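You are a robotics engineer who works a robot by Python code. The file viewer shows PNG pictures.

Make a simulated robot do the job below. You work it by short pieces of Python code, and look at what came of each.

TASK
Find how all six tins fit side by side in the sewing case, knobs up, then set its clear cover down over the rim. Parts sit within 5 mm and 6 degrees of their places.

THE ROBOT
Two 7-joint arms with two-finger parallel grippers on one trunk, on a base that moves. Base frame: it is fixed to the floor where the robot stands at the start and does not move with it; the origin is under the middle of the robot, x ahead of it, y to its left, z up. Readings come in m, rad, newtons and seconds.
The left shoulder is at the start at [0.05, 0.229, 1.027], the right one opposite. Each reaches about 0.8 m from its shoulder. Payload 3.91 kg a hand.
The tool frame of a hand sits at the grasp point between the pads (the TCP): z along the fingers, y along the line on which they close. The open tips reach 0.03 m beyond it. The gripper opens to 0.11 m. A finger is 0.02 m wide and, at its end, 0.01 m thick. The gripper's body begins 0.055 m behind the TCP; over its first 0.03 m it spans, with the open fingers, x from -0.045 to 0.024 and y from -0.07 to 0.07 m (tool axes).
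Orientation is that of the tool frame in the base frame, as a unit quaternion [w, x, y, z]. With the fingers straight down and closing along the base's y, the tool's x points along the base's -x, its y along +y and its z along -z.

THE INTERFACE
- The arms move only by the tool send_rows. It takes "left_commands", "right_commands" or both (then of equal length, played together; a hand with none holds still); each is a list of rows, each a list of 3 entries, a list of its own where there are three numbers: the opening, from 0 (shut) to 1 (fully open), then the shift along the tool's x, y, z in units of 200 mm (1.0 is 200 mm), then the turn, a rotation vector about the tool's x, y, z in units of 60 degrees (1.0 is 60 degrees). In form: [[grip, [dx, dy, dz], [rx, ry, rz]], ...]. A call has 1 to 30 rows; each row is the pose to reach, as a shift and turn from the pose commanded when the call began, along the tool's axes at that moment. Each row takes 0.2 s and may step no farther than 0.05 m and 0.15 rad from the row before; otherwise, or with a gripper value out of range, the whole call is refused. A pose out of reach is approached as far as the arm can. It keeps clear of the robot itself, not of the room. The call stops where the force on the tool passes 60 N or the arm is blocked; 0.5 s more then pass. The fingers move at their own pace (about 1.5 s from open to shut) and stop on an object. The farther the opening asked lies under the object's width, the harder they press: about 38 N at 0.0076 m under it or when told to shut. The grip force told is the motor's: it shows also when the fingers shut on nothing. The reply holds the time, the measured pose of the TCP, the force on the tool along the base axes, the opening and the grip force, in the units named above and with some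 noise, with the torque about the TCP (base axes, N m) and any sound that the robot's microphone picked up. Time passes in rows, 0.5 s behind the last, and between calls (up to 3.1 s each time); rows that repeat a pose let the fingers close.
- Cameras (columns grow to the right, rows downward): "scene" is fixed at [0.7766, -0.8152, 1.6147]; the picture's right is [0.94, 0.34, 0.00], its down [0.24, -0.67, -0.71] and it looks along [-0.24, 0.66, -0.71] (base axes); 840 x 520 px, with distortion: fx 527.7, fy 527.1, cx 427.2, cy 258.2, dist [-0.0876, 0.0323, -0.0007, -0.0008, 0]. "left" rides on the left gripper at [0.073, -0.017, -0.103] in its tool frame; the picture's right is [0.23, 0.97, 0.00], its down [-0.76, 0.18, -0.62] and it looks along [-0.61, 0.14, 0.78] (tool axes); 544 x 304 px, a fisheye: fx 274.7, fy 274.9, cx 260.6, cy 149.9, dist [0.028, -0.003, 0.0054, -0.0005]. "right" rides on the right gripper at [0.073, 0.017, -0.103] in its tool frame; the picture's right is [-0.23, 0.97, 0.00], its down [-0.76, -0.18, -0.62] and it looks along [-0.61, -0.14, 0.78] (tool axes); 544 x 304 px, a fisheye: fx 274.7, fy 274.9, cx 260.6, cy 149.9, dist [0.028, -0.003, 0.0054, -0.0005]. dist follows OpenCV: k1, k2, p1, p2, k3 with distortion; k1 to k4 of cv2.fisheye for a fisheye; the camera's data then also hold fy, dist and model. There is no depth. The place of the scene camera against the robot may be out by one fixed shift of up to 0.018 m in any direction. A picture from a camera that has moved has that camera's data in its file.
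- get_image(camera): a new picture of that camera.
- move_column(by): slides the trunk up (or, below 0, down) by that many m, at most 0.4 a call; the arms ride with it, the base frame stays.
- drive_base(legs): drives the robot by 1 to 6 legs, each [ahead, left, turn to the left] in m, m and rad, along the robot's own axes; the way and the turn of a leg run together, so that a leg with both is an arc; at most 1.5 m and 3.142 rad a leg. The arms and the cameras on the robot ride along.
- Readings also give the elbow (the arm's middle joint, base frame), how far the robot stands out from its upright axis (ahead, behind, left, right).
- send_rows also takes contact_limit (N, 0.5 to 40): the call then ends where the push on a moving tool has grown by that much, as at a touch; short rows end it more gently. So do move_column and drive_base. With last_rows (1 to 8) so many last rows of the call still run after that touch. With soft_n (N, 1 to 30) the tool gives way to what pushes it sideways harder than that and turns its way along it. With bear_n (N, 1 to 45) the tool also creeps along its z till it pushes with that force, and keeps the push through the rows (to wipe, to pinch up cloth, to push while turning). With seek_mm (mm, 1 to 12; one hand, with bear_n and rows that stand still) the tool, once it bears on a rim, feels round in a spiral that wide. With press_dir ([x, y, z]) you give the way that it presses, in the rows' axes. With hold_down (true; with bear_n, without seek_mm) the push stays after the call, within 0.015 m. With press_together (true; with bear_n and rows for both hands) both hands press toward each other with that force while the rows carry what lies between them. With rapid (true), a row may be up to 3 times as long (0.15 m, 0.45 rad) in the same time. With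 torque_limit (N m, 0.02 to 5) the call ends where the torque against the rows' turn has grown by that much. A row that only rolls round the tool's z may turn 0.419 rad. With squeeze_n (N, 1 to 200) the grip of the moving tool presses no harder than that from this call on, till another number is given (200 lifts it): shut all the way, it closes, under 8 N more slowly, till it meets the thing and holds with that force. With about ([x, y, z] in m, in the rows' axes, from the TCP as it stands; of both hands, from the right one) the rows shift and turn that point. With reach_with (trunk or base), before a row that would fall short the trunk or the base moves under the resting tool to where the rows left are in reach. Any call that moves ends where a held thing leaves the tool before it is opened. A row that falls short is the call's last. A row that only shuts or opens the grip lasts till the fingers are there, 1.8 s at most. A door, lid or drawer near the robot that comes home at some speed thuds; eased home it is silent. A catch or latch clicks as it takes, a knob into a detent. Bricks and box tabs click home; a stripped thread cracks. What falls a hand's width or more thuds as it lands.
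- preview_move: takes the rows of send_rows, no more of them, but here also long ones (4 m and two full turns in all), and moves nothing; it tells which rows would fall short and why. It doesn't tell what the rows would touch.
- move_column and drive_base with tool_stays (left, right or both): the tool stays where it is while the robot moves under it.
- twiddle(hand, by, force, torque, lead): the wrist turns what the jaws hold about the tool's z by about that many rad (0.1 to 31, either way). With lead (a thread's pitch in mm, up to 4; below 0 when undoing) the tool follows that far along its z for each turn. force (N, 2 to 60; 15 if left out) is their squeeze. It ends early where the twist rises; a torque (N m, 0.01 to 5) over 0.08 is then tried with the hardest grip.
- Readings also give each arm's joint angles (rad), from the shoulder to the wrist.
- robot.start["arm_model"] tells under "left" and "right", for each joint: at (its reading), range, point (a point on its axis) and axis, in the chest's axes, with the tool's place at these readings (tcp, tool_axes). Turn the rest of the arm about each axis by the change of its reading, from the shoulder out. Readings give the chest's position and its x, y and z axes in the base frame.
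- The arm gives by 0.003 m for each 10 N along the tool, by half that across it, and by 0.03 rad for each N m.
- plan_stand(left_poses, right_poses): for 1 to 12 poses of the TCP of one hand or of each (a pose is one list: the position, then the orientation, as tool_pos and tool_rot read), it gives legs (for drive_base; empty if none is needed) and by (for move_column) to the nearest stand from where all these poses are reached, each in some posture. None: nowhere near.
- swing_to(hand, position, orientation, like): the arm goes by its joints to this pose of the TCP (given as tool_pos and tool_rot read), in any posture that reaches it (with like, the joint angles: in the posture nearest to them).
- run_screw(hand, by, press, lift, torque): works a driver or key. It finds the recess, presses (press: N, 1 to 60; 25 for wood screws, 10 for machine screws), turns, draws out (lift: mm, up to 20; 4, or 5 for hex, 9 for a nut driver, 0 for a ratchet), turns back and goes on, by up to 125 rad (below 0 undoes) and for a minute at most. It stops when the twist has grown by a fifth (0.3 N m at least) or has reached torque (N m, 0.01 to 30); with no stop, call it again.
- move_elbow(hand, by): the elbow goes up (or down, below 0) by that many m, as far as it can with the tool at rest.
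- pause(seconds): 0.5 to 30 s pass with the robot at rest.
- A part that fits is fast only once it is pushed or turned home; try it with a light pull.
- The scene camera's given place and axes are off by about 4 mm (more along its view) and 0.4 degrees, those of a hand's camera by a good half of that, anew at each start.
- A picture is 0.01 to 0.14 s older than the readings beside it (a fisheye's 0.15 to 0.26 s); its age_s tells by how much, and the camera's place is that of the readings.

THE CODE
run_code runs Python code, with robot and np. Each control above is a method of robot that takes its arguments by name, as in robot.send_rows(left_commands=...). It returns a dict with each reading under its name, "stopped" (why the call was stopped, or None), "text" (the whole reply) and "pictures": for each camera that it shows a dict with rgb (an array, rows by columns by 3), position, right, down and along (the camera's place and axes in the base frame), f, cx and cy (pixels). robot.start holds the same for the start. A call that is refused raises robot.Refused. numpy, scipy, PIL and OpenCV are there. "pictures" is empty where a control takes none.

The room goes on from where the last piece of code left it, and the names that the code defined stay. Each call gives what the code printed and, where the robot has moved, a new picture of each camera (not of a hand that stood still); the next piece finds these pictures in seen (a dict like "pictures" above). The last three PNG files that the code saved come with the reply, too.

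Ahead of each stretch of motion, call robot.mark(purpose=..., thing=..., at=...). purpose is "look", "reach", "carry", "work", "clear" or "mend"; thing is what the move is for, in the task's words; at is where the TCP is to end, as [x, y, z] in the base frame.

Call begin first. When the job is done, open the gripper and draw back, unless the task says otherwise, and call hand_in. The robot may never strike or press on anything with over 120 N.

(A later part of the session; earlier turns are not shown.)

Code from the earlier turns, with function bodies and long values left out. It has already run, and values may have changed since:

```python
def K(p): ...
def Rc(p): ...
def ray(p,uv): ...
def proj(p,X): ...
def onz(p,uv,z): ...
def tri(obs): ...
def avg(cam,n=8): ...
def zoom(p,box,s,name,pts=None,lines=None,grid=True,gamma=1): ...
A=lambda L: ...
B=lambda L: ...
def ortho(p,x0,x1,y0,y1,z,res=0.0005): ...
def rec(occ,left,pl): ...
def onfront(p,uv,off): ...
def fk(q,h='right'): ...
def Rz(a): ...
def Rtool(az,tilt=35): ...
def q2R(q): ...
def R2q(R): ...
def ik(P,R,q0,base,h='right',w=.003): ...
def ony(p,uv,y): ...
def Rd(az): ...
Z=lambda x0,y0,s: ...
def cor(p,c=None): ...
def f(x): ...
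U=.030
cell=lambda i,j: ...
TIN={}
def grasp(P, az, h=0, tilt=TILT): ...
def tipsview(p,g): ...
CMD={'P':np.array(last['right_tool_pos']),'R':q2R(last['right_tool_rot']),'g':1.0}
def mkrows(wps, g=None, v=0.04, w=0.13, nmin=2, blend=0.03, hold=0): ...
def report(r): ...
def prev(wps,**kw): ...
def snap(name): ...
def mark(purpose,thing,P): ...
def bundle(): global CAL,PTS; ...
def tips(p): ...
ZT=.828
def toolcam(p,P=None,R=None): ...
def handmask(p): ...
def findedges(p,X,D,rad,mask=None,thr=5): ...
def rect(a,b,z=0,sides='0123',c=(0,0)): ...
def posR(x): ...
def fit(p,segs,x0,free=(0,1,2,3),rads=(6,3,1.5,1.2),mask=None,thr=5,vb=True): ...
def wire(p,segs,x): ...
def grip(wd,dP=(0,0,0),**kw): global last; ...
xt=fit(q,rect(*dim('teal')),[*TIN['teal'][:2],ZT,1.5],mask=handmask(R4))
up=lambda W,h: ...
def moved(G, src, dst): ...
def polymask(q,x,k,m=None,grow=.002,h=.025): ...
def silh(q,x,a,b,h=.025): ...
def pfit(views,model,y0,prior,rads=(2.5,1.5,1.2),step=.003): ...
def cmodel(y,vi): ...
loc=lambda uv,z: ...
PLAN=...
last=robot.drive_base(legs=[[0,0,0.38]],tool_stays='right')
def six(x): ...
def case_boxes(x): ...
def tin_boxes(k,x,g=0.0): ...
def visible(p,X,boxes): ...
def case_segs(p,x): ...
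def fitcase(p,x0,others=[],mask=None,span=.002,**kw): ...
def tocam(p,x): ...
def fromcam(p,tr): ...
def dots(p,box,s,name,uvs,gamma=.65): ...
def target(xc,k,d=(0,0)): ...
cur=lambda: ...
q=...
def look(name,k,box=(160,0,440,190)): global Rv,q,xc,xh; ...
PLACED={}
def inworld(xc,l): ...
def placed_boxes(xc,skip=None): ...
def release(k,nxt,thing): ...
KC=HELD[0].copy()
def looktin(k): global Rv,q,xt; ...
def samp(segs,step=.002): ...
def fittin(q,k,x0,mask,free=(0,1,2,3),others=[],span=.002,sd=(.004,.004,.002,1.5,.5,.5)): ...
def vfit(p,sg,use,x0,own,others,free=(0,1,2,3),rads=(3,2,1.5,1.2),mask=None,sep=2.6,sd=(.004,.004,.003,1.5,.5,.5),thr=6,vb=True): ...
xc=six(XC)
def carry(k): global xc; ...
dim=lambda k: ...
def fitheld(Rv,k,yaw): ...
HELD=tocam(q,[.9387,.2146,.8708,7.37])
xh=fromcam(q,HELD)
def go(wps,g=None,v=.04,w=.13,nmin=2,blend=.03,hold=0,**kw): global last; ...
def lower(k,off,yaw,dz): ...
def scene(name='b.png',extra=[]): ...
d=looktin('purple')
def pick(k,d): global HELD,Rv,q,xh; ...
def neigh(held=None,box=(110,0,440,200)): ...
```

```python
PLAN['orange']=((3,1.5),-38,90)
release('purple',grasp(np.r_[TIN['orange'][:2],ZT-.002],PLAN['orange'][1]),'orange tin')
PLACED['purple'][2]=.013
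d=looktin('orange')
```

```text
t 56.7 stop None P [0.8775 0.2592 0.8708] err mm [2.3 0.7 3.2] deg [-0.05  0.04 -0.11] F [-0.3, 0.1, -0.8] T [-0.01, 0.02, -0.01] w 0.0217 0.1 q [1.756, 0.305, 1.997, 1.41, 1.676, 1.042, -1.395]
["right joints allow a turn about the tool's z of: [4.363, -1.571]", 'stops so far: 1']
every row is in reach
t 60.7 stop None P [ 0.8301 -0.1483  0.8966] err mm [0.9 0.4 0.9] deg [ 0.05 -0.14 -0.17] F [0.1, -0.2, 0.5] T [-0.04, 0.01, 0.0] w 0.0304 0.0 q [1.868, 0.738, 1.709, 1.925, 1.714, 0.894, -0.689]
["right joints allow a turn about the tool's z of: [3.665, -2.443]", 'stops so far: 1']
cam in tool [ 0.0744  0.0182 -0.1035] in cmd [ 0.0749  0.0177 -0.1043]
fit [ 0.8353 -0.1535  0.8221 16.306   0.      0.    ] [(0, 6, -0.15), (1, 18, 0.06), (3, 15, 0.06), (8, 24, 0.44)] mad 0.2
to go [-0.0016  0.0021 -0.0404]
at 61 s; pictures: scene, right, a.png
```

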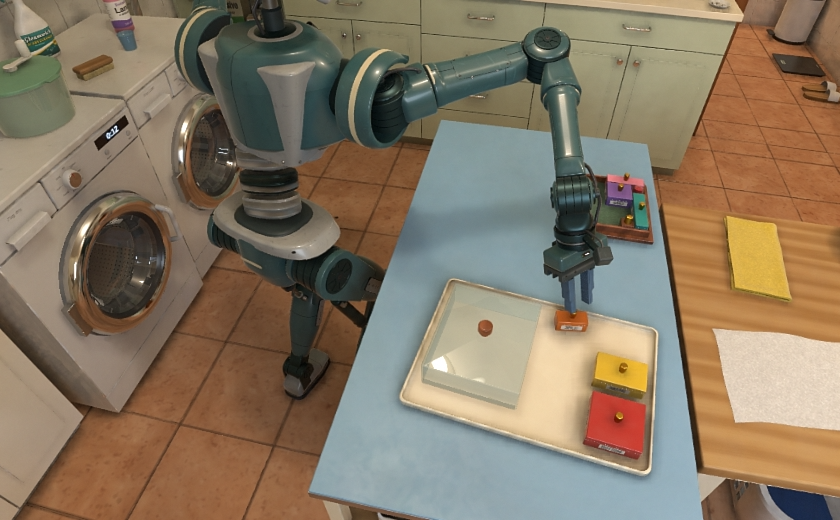

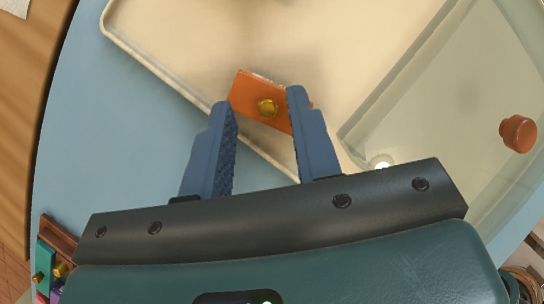

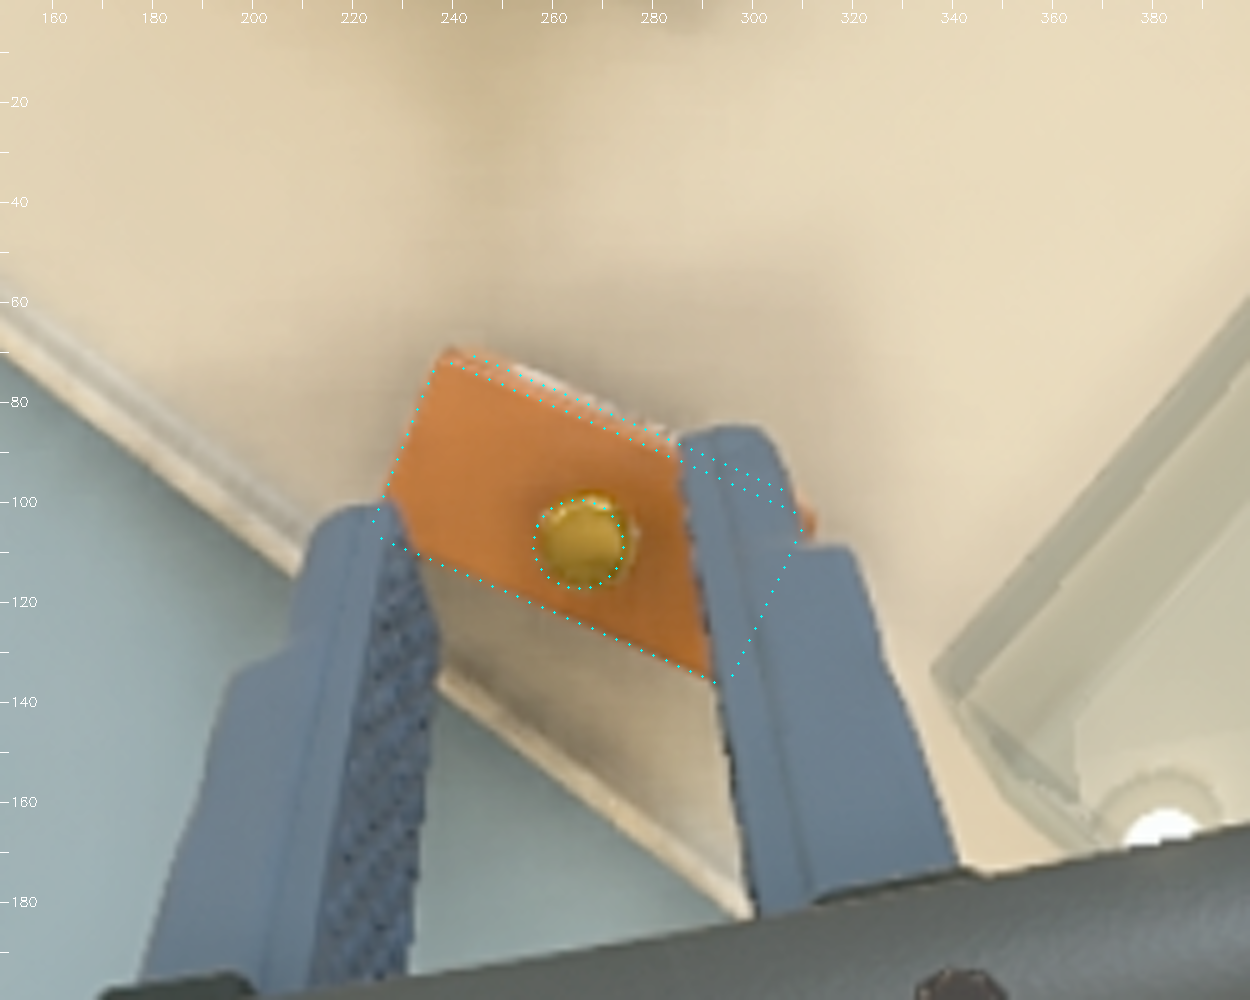

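```python
kp=onz(q,[(266.8,107.6)],.846)[0];print(kp)
xt,uv=vfit(q,silh(q,[*kp[:2],.829,15.5],*dim('orange')),[True]*4,[*kp[:2],.829,15.5],lambda x:[],[],free=(0,1,3),mask=handmask(Rv),rads=(2,1.5),sep=1)[:2]
d=np.r_[(kp[:2]+xt[:2])/2,.829]-(q['position']+Rc(q).T@KC);print(d)
CMD['P']=CMD['P']+[.0015,.0005,.0015]
if pick('orange',d): carry('orange');neigh('orange')
```

```text
[ 0.8353 -0.1558  0.846 ]
fit [ 0.835  -0.1555  0.829  15.399   0.      0.    ] [(0, 7, 0.02), (1, 17, -0.11), (3, 12, -0.11)] mad 0.12
[-0.0017 -0.     -0.0335]
t 61.9 stop None P [ 0.8296 -0.1492  0.8645] err mm [ 0.6 -0.9  0.3] deg [-0.13 -0.31 -0.18] F [0.7, 0.3, 2.3] T [-0.03, 0.03, -0.03] w 0.0304 0.5 q [1.84, 0.775, 1.813, 1.909, 1.787, 0.82, -0.74]
["right joints allow a turn about the tool's z of: [3.84, -2.443]", 'stops so far: 1']
t 62.7 stop None P [ 0.8293 -0.1496  0.8645] err mm [ 0.3 -1.3  0.3] deg [ 0.2  -0.05 -0.13] F [-0.4, -0.5, 3.2] T [-0.04, 0.04, 0.01] w 0.0112 37.7 q [1.843, 0.78, 1.81, 1.906, 1.782, 0.829, -0.738]
["right joints allow a turn about the tool's z of: [3.84, -2.443]", 'stops so far: 1']
cam in tool [ 0.0741  0.0177 -0.1031] in cmd [ 0.0753  0.0191 -0.1029]
fit [ 0.8359 -0.156   0.8295 14.284   0.      0.    ] [(0, 13, 0.01), (1, 1, -0.12), (2, 2, 0.33), (3, 13, -0.16), (4, 3, 0.5)] mad 0.16
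[ 0.001  -0.0229  0.1594] [ 0.0013 -0.0226  0.1589]
every row is in reach
t 66.3 stop None P [0.9    0.2006 0.9052] err mm [ 1.9 -1.5  1. ] deg [ 0.23 -0.11 -0.42] F [-0.3, -0.7, -1.5] T [0.02, -0.01, -0.02] w 0.0112 38.0 q [1.819, 0.353, 1.902, 1.494, 1.655, 1.065, -1.302]
["right joints allow a turn about the tool's z of: [4.189, -1.745]", 'stops so far: 1']
cam in tool [ 0.0721  0.0163 -0.1035] in cmd [ 0.0721  0.0192 -0.1046]
held [ 0.9048  0.2062  0.8699 97.4966  0.2147 -0.2395]
fit [0.8721 0.2345 0.8225 7.6716 0.     0.    ] [(0, 44, -0.58), (1, 27, 0.3), (2, 40, 0.1), (3, 1, 0.97), (4, 59, 0.41), (5, 29, -0.18), (6, 38, -0.03), (7, 35, -0.16), (9, 23, -0.17), (10, 40, -0.14), (12, 59, -0.01), (15, 43, 0.21)] mad 0.19
off mm [-1.5 -2.4 47.4] yaw -0.18
fit [ 0.9051  0.2064  0.8702 97.2205  0.      0.    ] [(0, 13, 0.03), (1, 1, -1.16), (2, 2, 0.08), (3, 14, -0.03), (4, 1, 1.3)] mad 0.09
fit [0.8923 0.3136 0.8341 7.3995 0.     0.    ] [(1, 24, -0.0), (2, 11, -0.04), (3, 39, 0.04), (8, 11, -0.0)] mad 0.07
   pink [ 0.6  0.7 11.6] -0.27
fit [0.9351 0.2118 0.8338 7.6747 0.     0.    ] [(0, 56, -0.39), (1, 11, 0.08), (2, 34, -0.5), (3, 11, 0.08), (8, 22, 0.67)] mad 0.38
   teal [-0.6 -0.9 11.4] 0.0
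fit [ 0.8821  0.2658  0.8338 97.9647  0.      0.    ] [(0, 26, -0.08), (1, 26, -0.03), (3, 16, 0.05), (8, 24, 0.49)] mad 0.09
   purple [-0.9 -0.4 11.3] 0.29
at 66 s; pictures: scene, right, c.png, a.png, b.png
```

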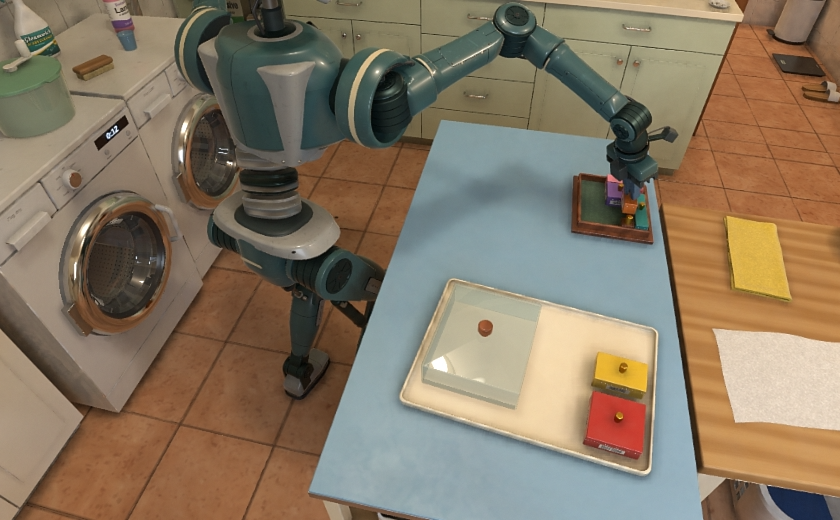

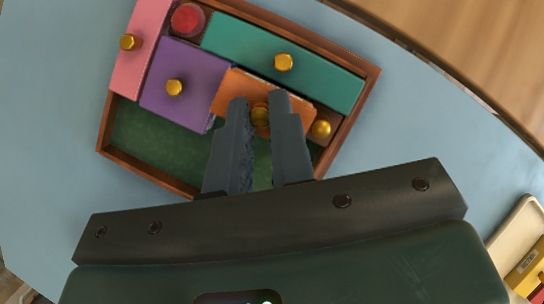

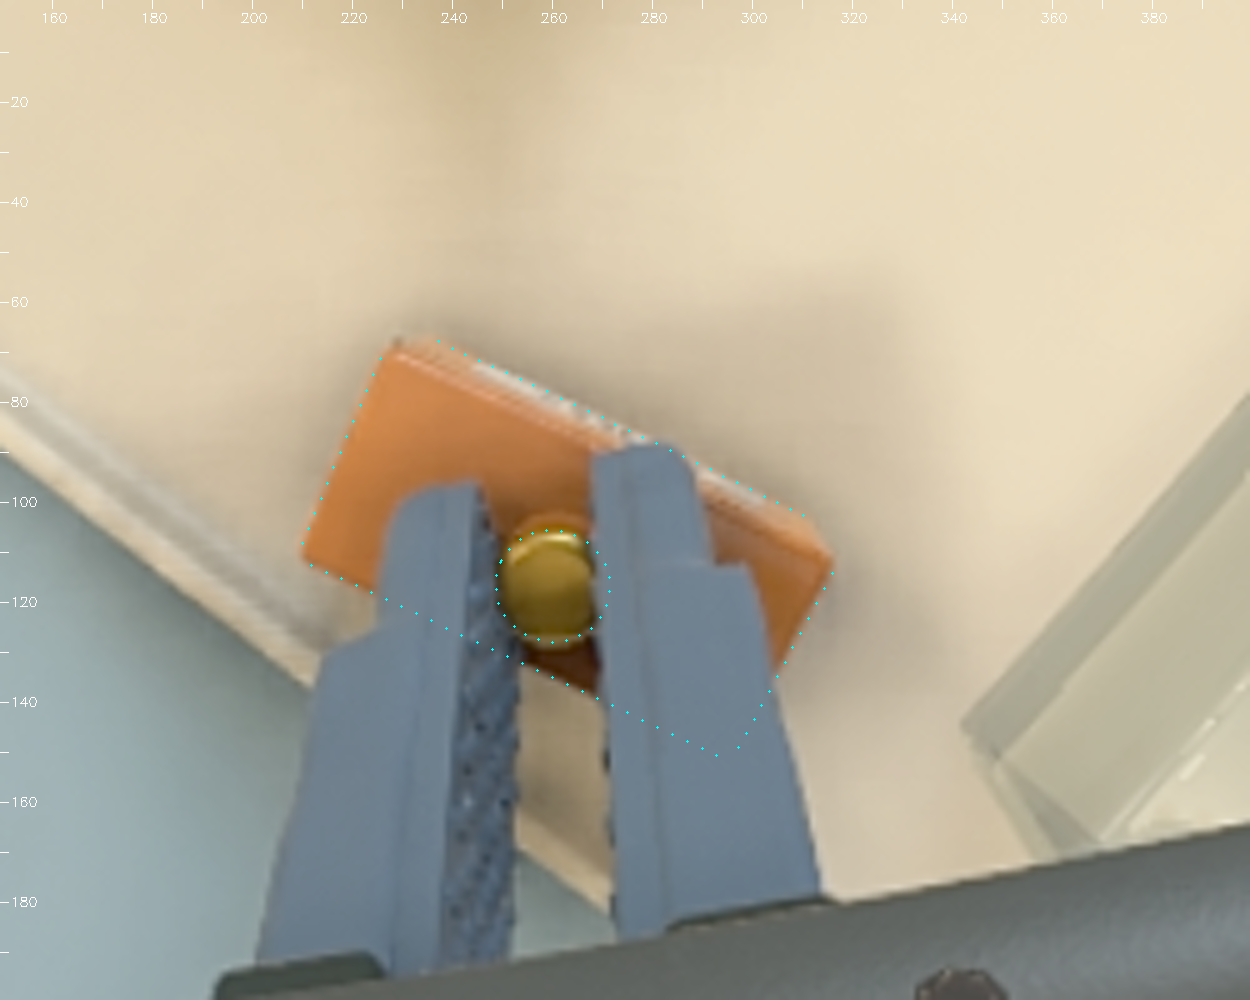

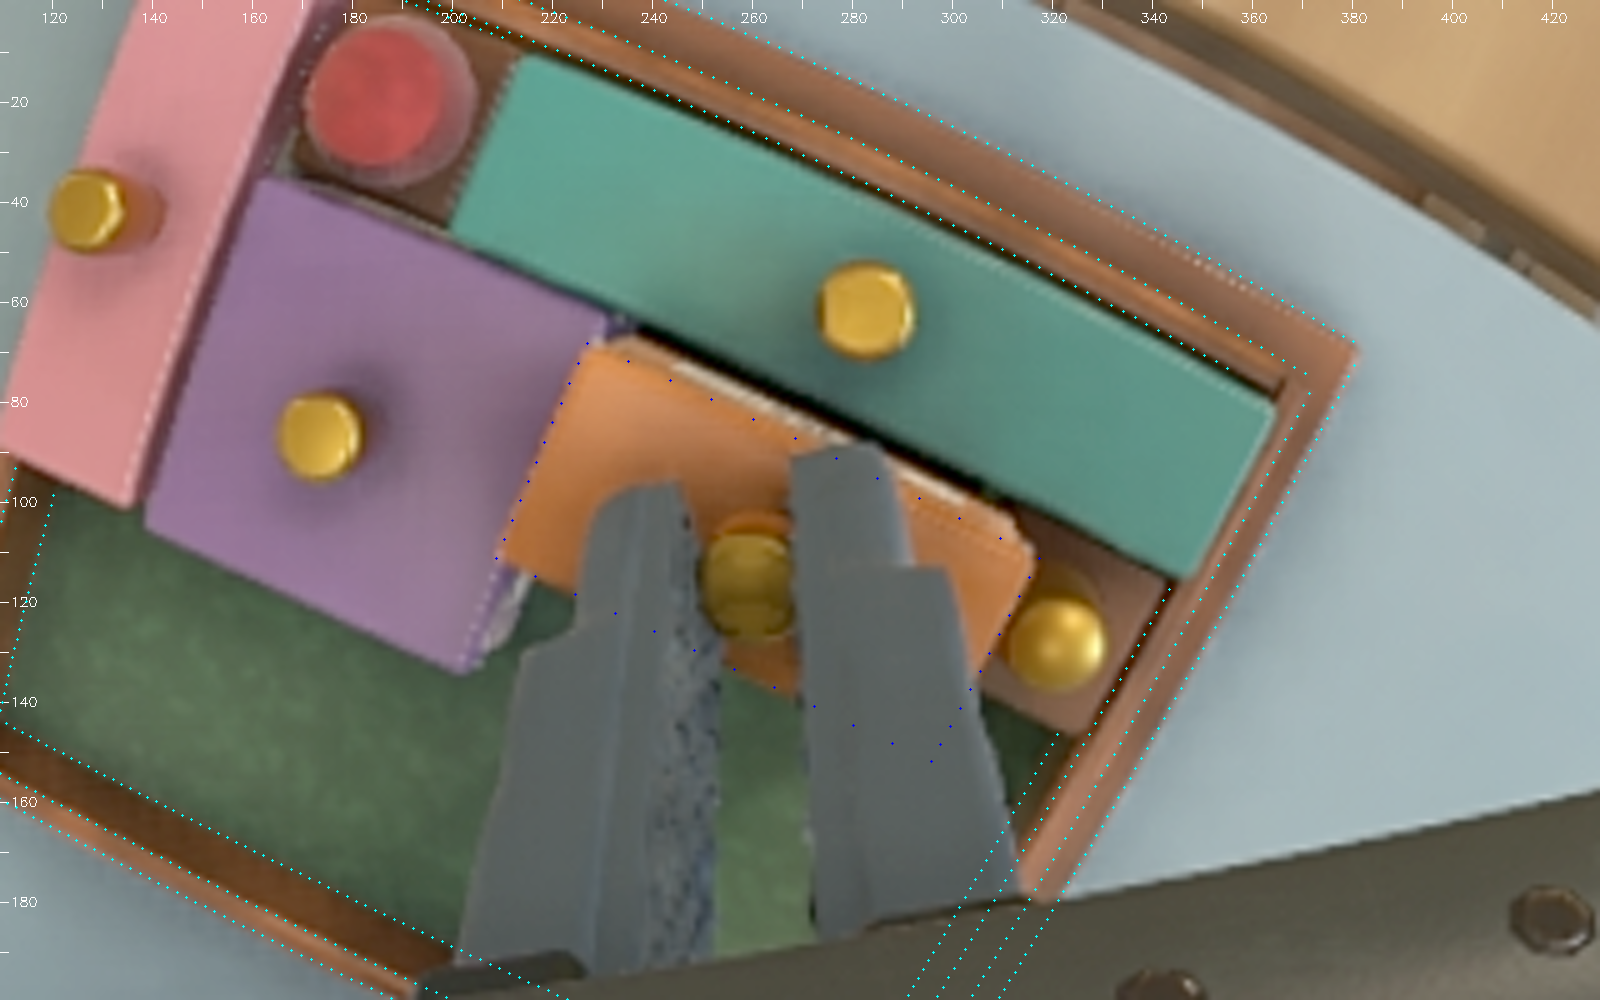

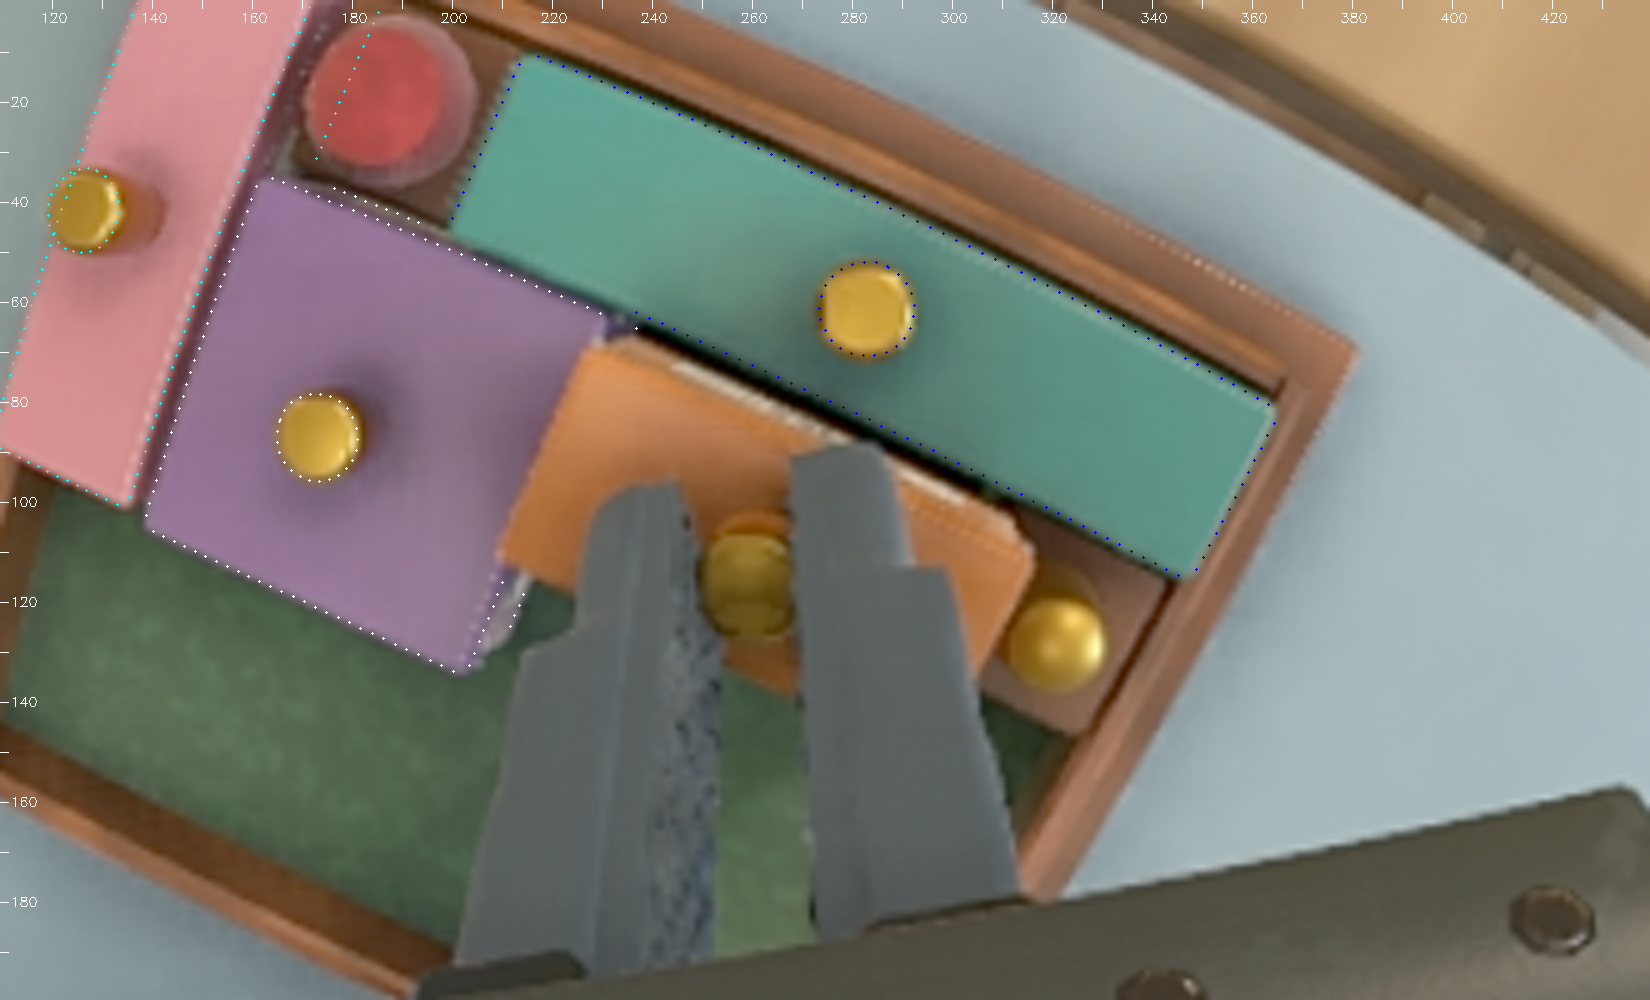

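```python
PLACED['purple'][:2]=[.0145,.0294];PLACED['teal'][:2]=[.0591,-.0305]
for l in PLACED.values(): l[2]=.012
lower('orange',(-.5,-2.0),-.3,.0345)
```

```text
t 68.4 stop None P [0.8991 0.2037 0.8715] err mm [ 0.7 -0.4  1.8] deg [ 0.17 -0.16 -0.26] F [-0.3, -1.9, 2.5] T [-0.05, 0.02, 0.06] w 0.0112 38.7 q [1.772, 0.382, 1.979, 1.459, 1.688, 1.004, -1.328]
["right joints allow a turn about the tool's z of: [4.189, -1.745]", 'stops so far: 1']
cam in tool [ 0.0732  0.0188 -0.1027] in cmd [ 0.0735  0.0197 -0.1047]
held [ 0.9064  0.2087  0.8359 97.8883  0.1963 -0.279 ]
fit [0.8717 0.2339 0.8225 7.1081 0.     0.    ] [(0, 30, 0.37), (1, 26, 0.07), (2, 26, 0.17), (3, 5, 0.49), (4, 34, 0.24), (5, 28, -0.18), (6, 26, -0.02), (7, 15, -0.23), (9, 22, -0.19), (10, 31, -0.01), (12, 27, -0.31), (15, 33, -0.01)] mad 0.2
off mm [ 1.3  0.7 13.3] yaw 0.78
at 68 s; pictures: scene, right, a.png
```

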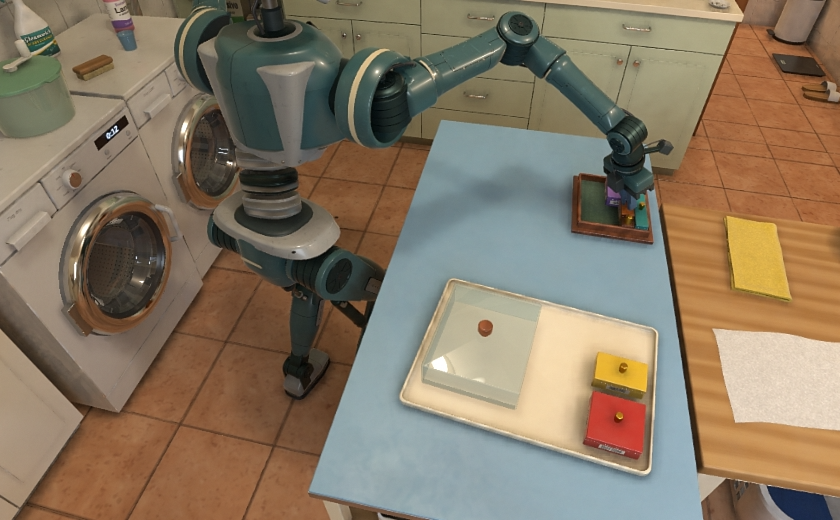

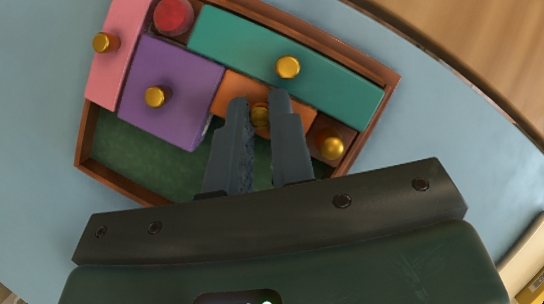

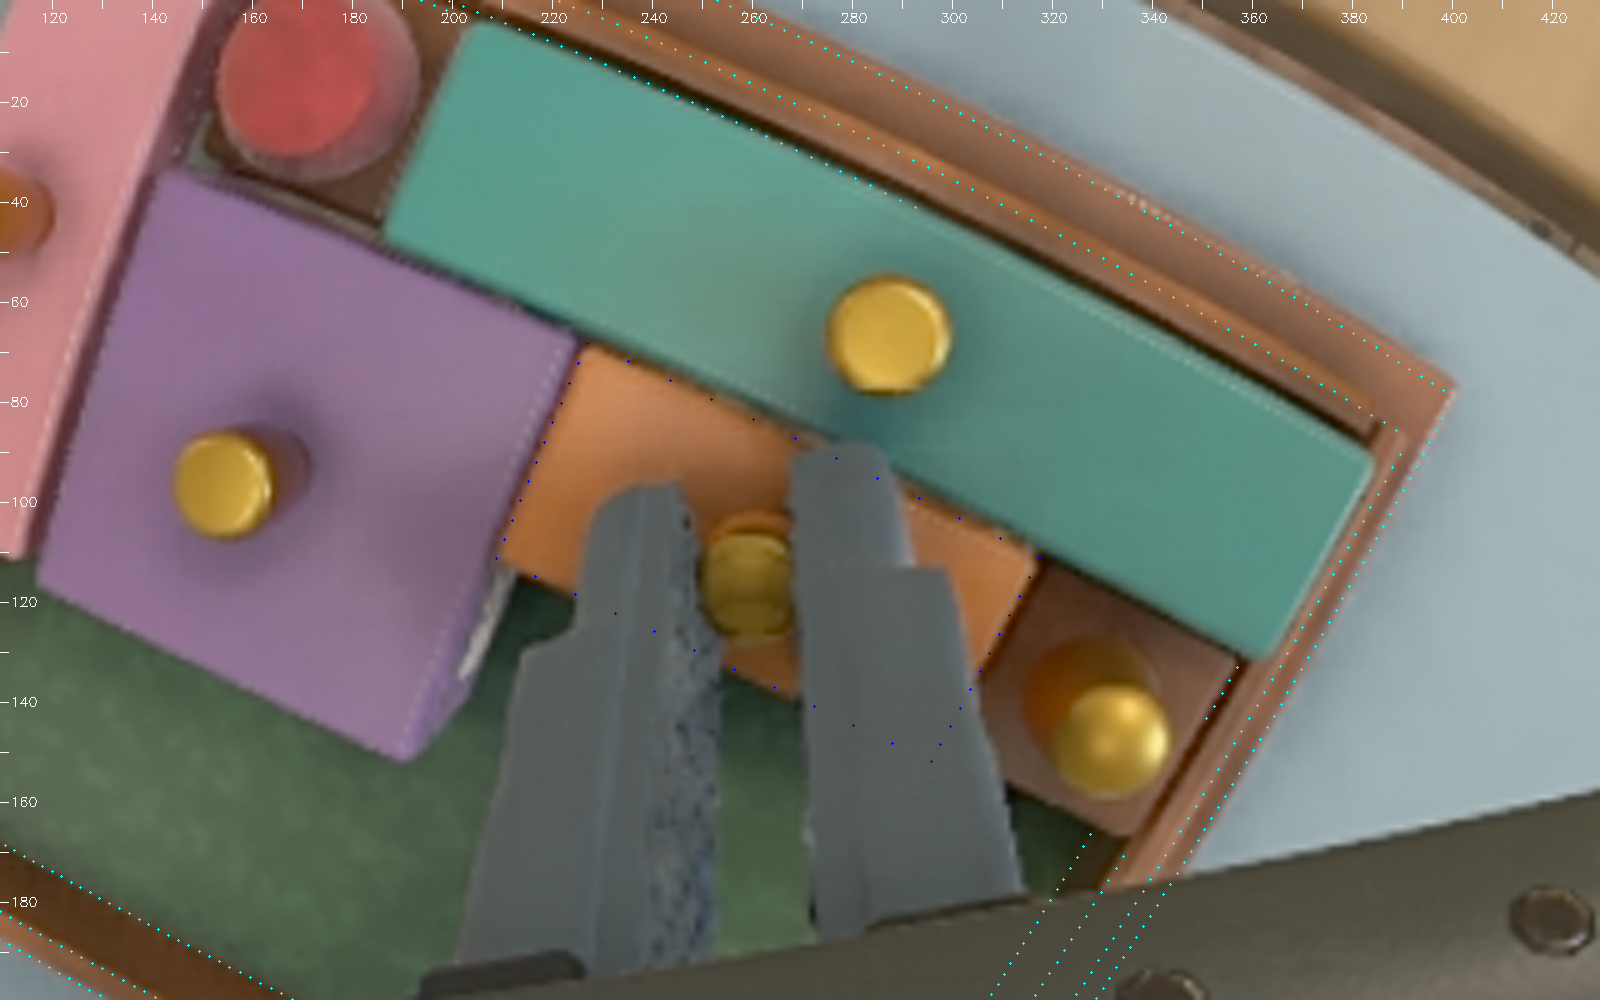

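```python
PLAN['red']=((1,1),-30,0)
release('orange',grasp(np.r_[TIN['red'][:2],ZT],PLAN['red'][1]),'red tin')
PLACED['orange'][:]=[.0305,-.0298,.012,90.3]
d=looktin('red')
```

```text
t 69.0 stop None P [0.899  0.2037 0.8714] err mm [ 0.6 -0.4  1.7] deg [ 0.17 -0.16 -0.26] F [0.7, -0.8, 5.7] T [0.0, -0.01, -0.03] w 0.0211 1.2 q [1.772, 0.382, 1.981, 1.461, 1.689, 1.002, -1.33]
["right joints allow a turn about the tool's z of: [4.189, -1.745]", 'stops so far: 1']
every row is in reach
t 73.3 stop None P [ 0.9334 -0.3429  0.8976] err mm [-1.  -2.4 -0.1] deg [ 0.36 -0.02 -0.08] F [0.2, -0.2, -0.2] T [0.0, 0.0, -0.01] w 0.03 0.0 q [1.965, 1.464, 1.45, 1.025, 1.597, 1.075, -0.621]
["right joints allow a turn about the tool's z of: [3.491, -2.269]", 'stops so far: 1']
cam in tool [ 0.0728  0.0161 -0.1038] in cmd [ 0.0734  0.0194 -0.1033]
fit [ 0.9396 -0.3432  0.8294  1.115   0.      0.    ] [(0, 41, -0.17), (1, 11, 0.09), (2, 9, 0.08), (3, 41, 0.07), (8, 22, -0.18)] mad 0.17
to go [-0.0007  0.003  -0.034 ]
at 73 s; pictures: scene, right, a.png
```

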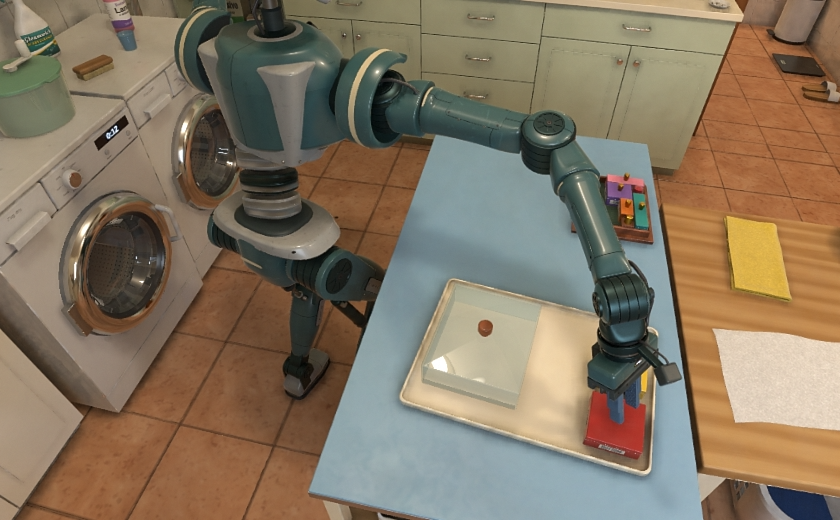

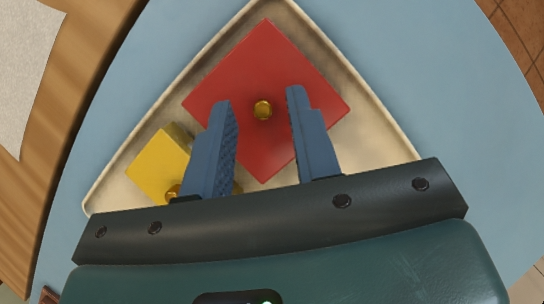

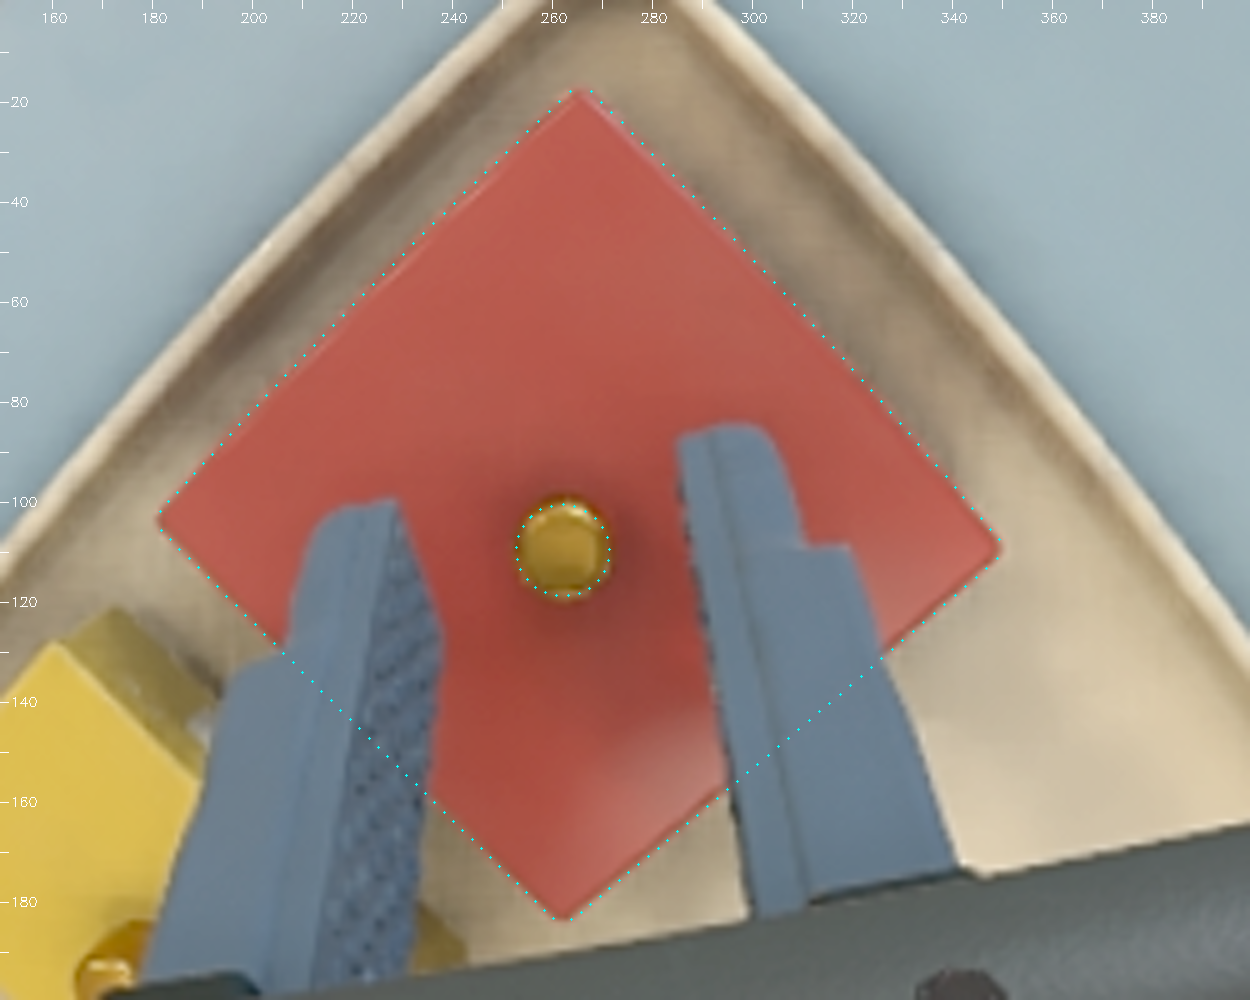

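```python
d=d+[0,-.0008,.0015];KC=KC+Rc(q)@[0,0,-.0012]
if pick('red',d): carry('red');neigh('red')
```

```text
t 74.5 stop None P [ 0.931  -0.3401  0.8649] err mm [-2.7 -1.8 -0.8] deg [ 0.34 -0.01  0.03] F [-0.5, 0.2, -0.2] T [0.0, 0.01, 0.0] w 0.03 0.0 q [2.009, 1.485, 1.529, 1.011, 1.534, 0.97, -0.63]
["right joints allow a turn about the tool's z of: [3.491, -2.269]", 'stops so far: 1']
t 75.2 stop None P [ 0.931  -0.34    0.8648] err mm [-2.7 -1.7 -0.9] deg [ 0.36 -0.02 -0.08] F [0.0, -0.5, -0.3] T [0.03, 0.01, -0.04] w 0.0118 38.4 q [2.009, 1.485, 1.531, 1.011, 1.534, 0.97, -0.628]
["right joints allow a turn about the tool's z of: [3.491, -2.269]", 'stops so far: 1']
cam in tool [ 0.075   0.0154 -0.1032] in cmd [ 0.0735  0.0189 -0.1026]
fit [ 0.9405 -0.3437  0.8291  1.2682  0.      0.    ] [(0, 43, -0.06), (1, 15, 0.02), (2, 16, -0.03), (3, 43, -0.02), (4, 3, 0.48)] mad 0.13
[ 0.0008 -0.0232  0.1604] [ 0.0014 -0.023   0.16  ]
every row is in reach
t 79.4 stop None P [0.8437 0.1886 0.9067] err mm [ 1.8 -1.2  0.6] deg [ 0.16 -0.15 -0.14] F [-0.5, -0.1, -1.3] T [-0.02, 0.02, 0.0] w 0.0118 37.9 q [1.67, 0.042, 1.794, 1.667, 1.447, 0.99, 0.141]
["right joints allow a turn about the tool's z of: [2.793, -4.538]", 'stops so far: 1']
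cam in tool [ 0.0725  0.0173 -0.1033] in cmd [ 0.0745  0.0181 -0.1031]
held [ 0.8507  0.1857  0.8703  7.6838  0.0089 -0.1684]
fit [0.8723 0.2331 0.8234 7.608  0.     0.    ] [(7, 49, 0.2), (9, 3, 0.31), (12, 19, -0.0), (14, 4, -0.21), (15, 40, -0.16)] mad 0.16
off mm [ 2.3  0.8 46.9] yaw 0.08
fit [0.8507 0.1857 0.8707 7.7425 0.     0.    ] [(0, 41, -0.05), (1, 14, 0.02), (2, 15, 0.09), (3, 41, -0.09), (4, 4, 0.5)] mad 0.13
fit [0.8926 0.3115 0.8352 7.5685 0.     0.    ] [(0, 10, -0.01), (1, 30, -0.07), (2, 4, -0.02), (3, 40, -0.03), (8, 12, -0.06)] mad 0.09
   pink [ 0.5 -0.  11.8] -0.04
fit [0.9354 0.2102 0.8348 8.0055 0.     0.    ] [(0, 27, 0.2), (1, 11, -0.05), (2, 17, 0.09), (8, 15, 0.19)] mad 0.17
   teal [-0.5 -1.1 11.4] 0.4
fit [ 0.882   0.264   0.836  97.5251  0.      0.    ] [(0, 19, 0.02), (1, 17, -0.05), (3, 27, -0.01), (8, 26, 0.03)] mad 0.06
   purple [-1.3 -0.6 12.5] -0.08
fit [ 0.907   0.208   0.8367 97.9321  0.      0.    ] [(0, 9, 0.16), (3, 26, -0.03), (8, 12, -0.36)] mad 0.1
   orange [ 1.   0.5 13.3] 0.32
at 79 s; pictures: scene, right, c.png, a.png, b.png
```

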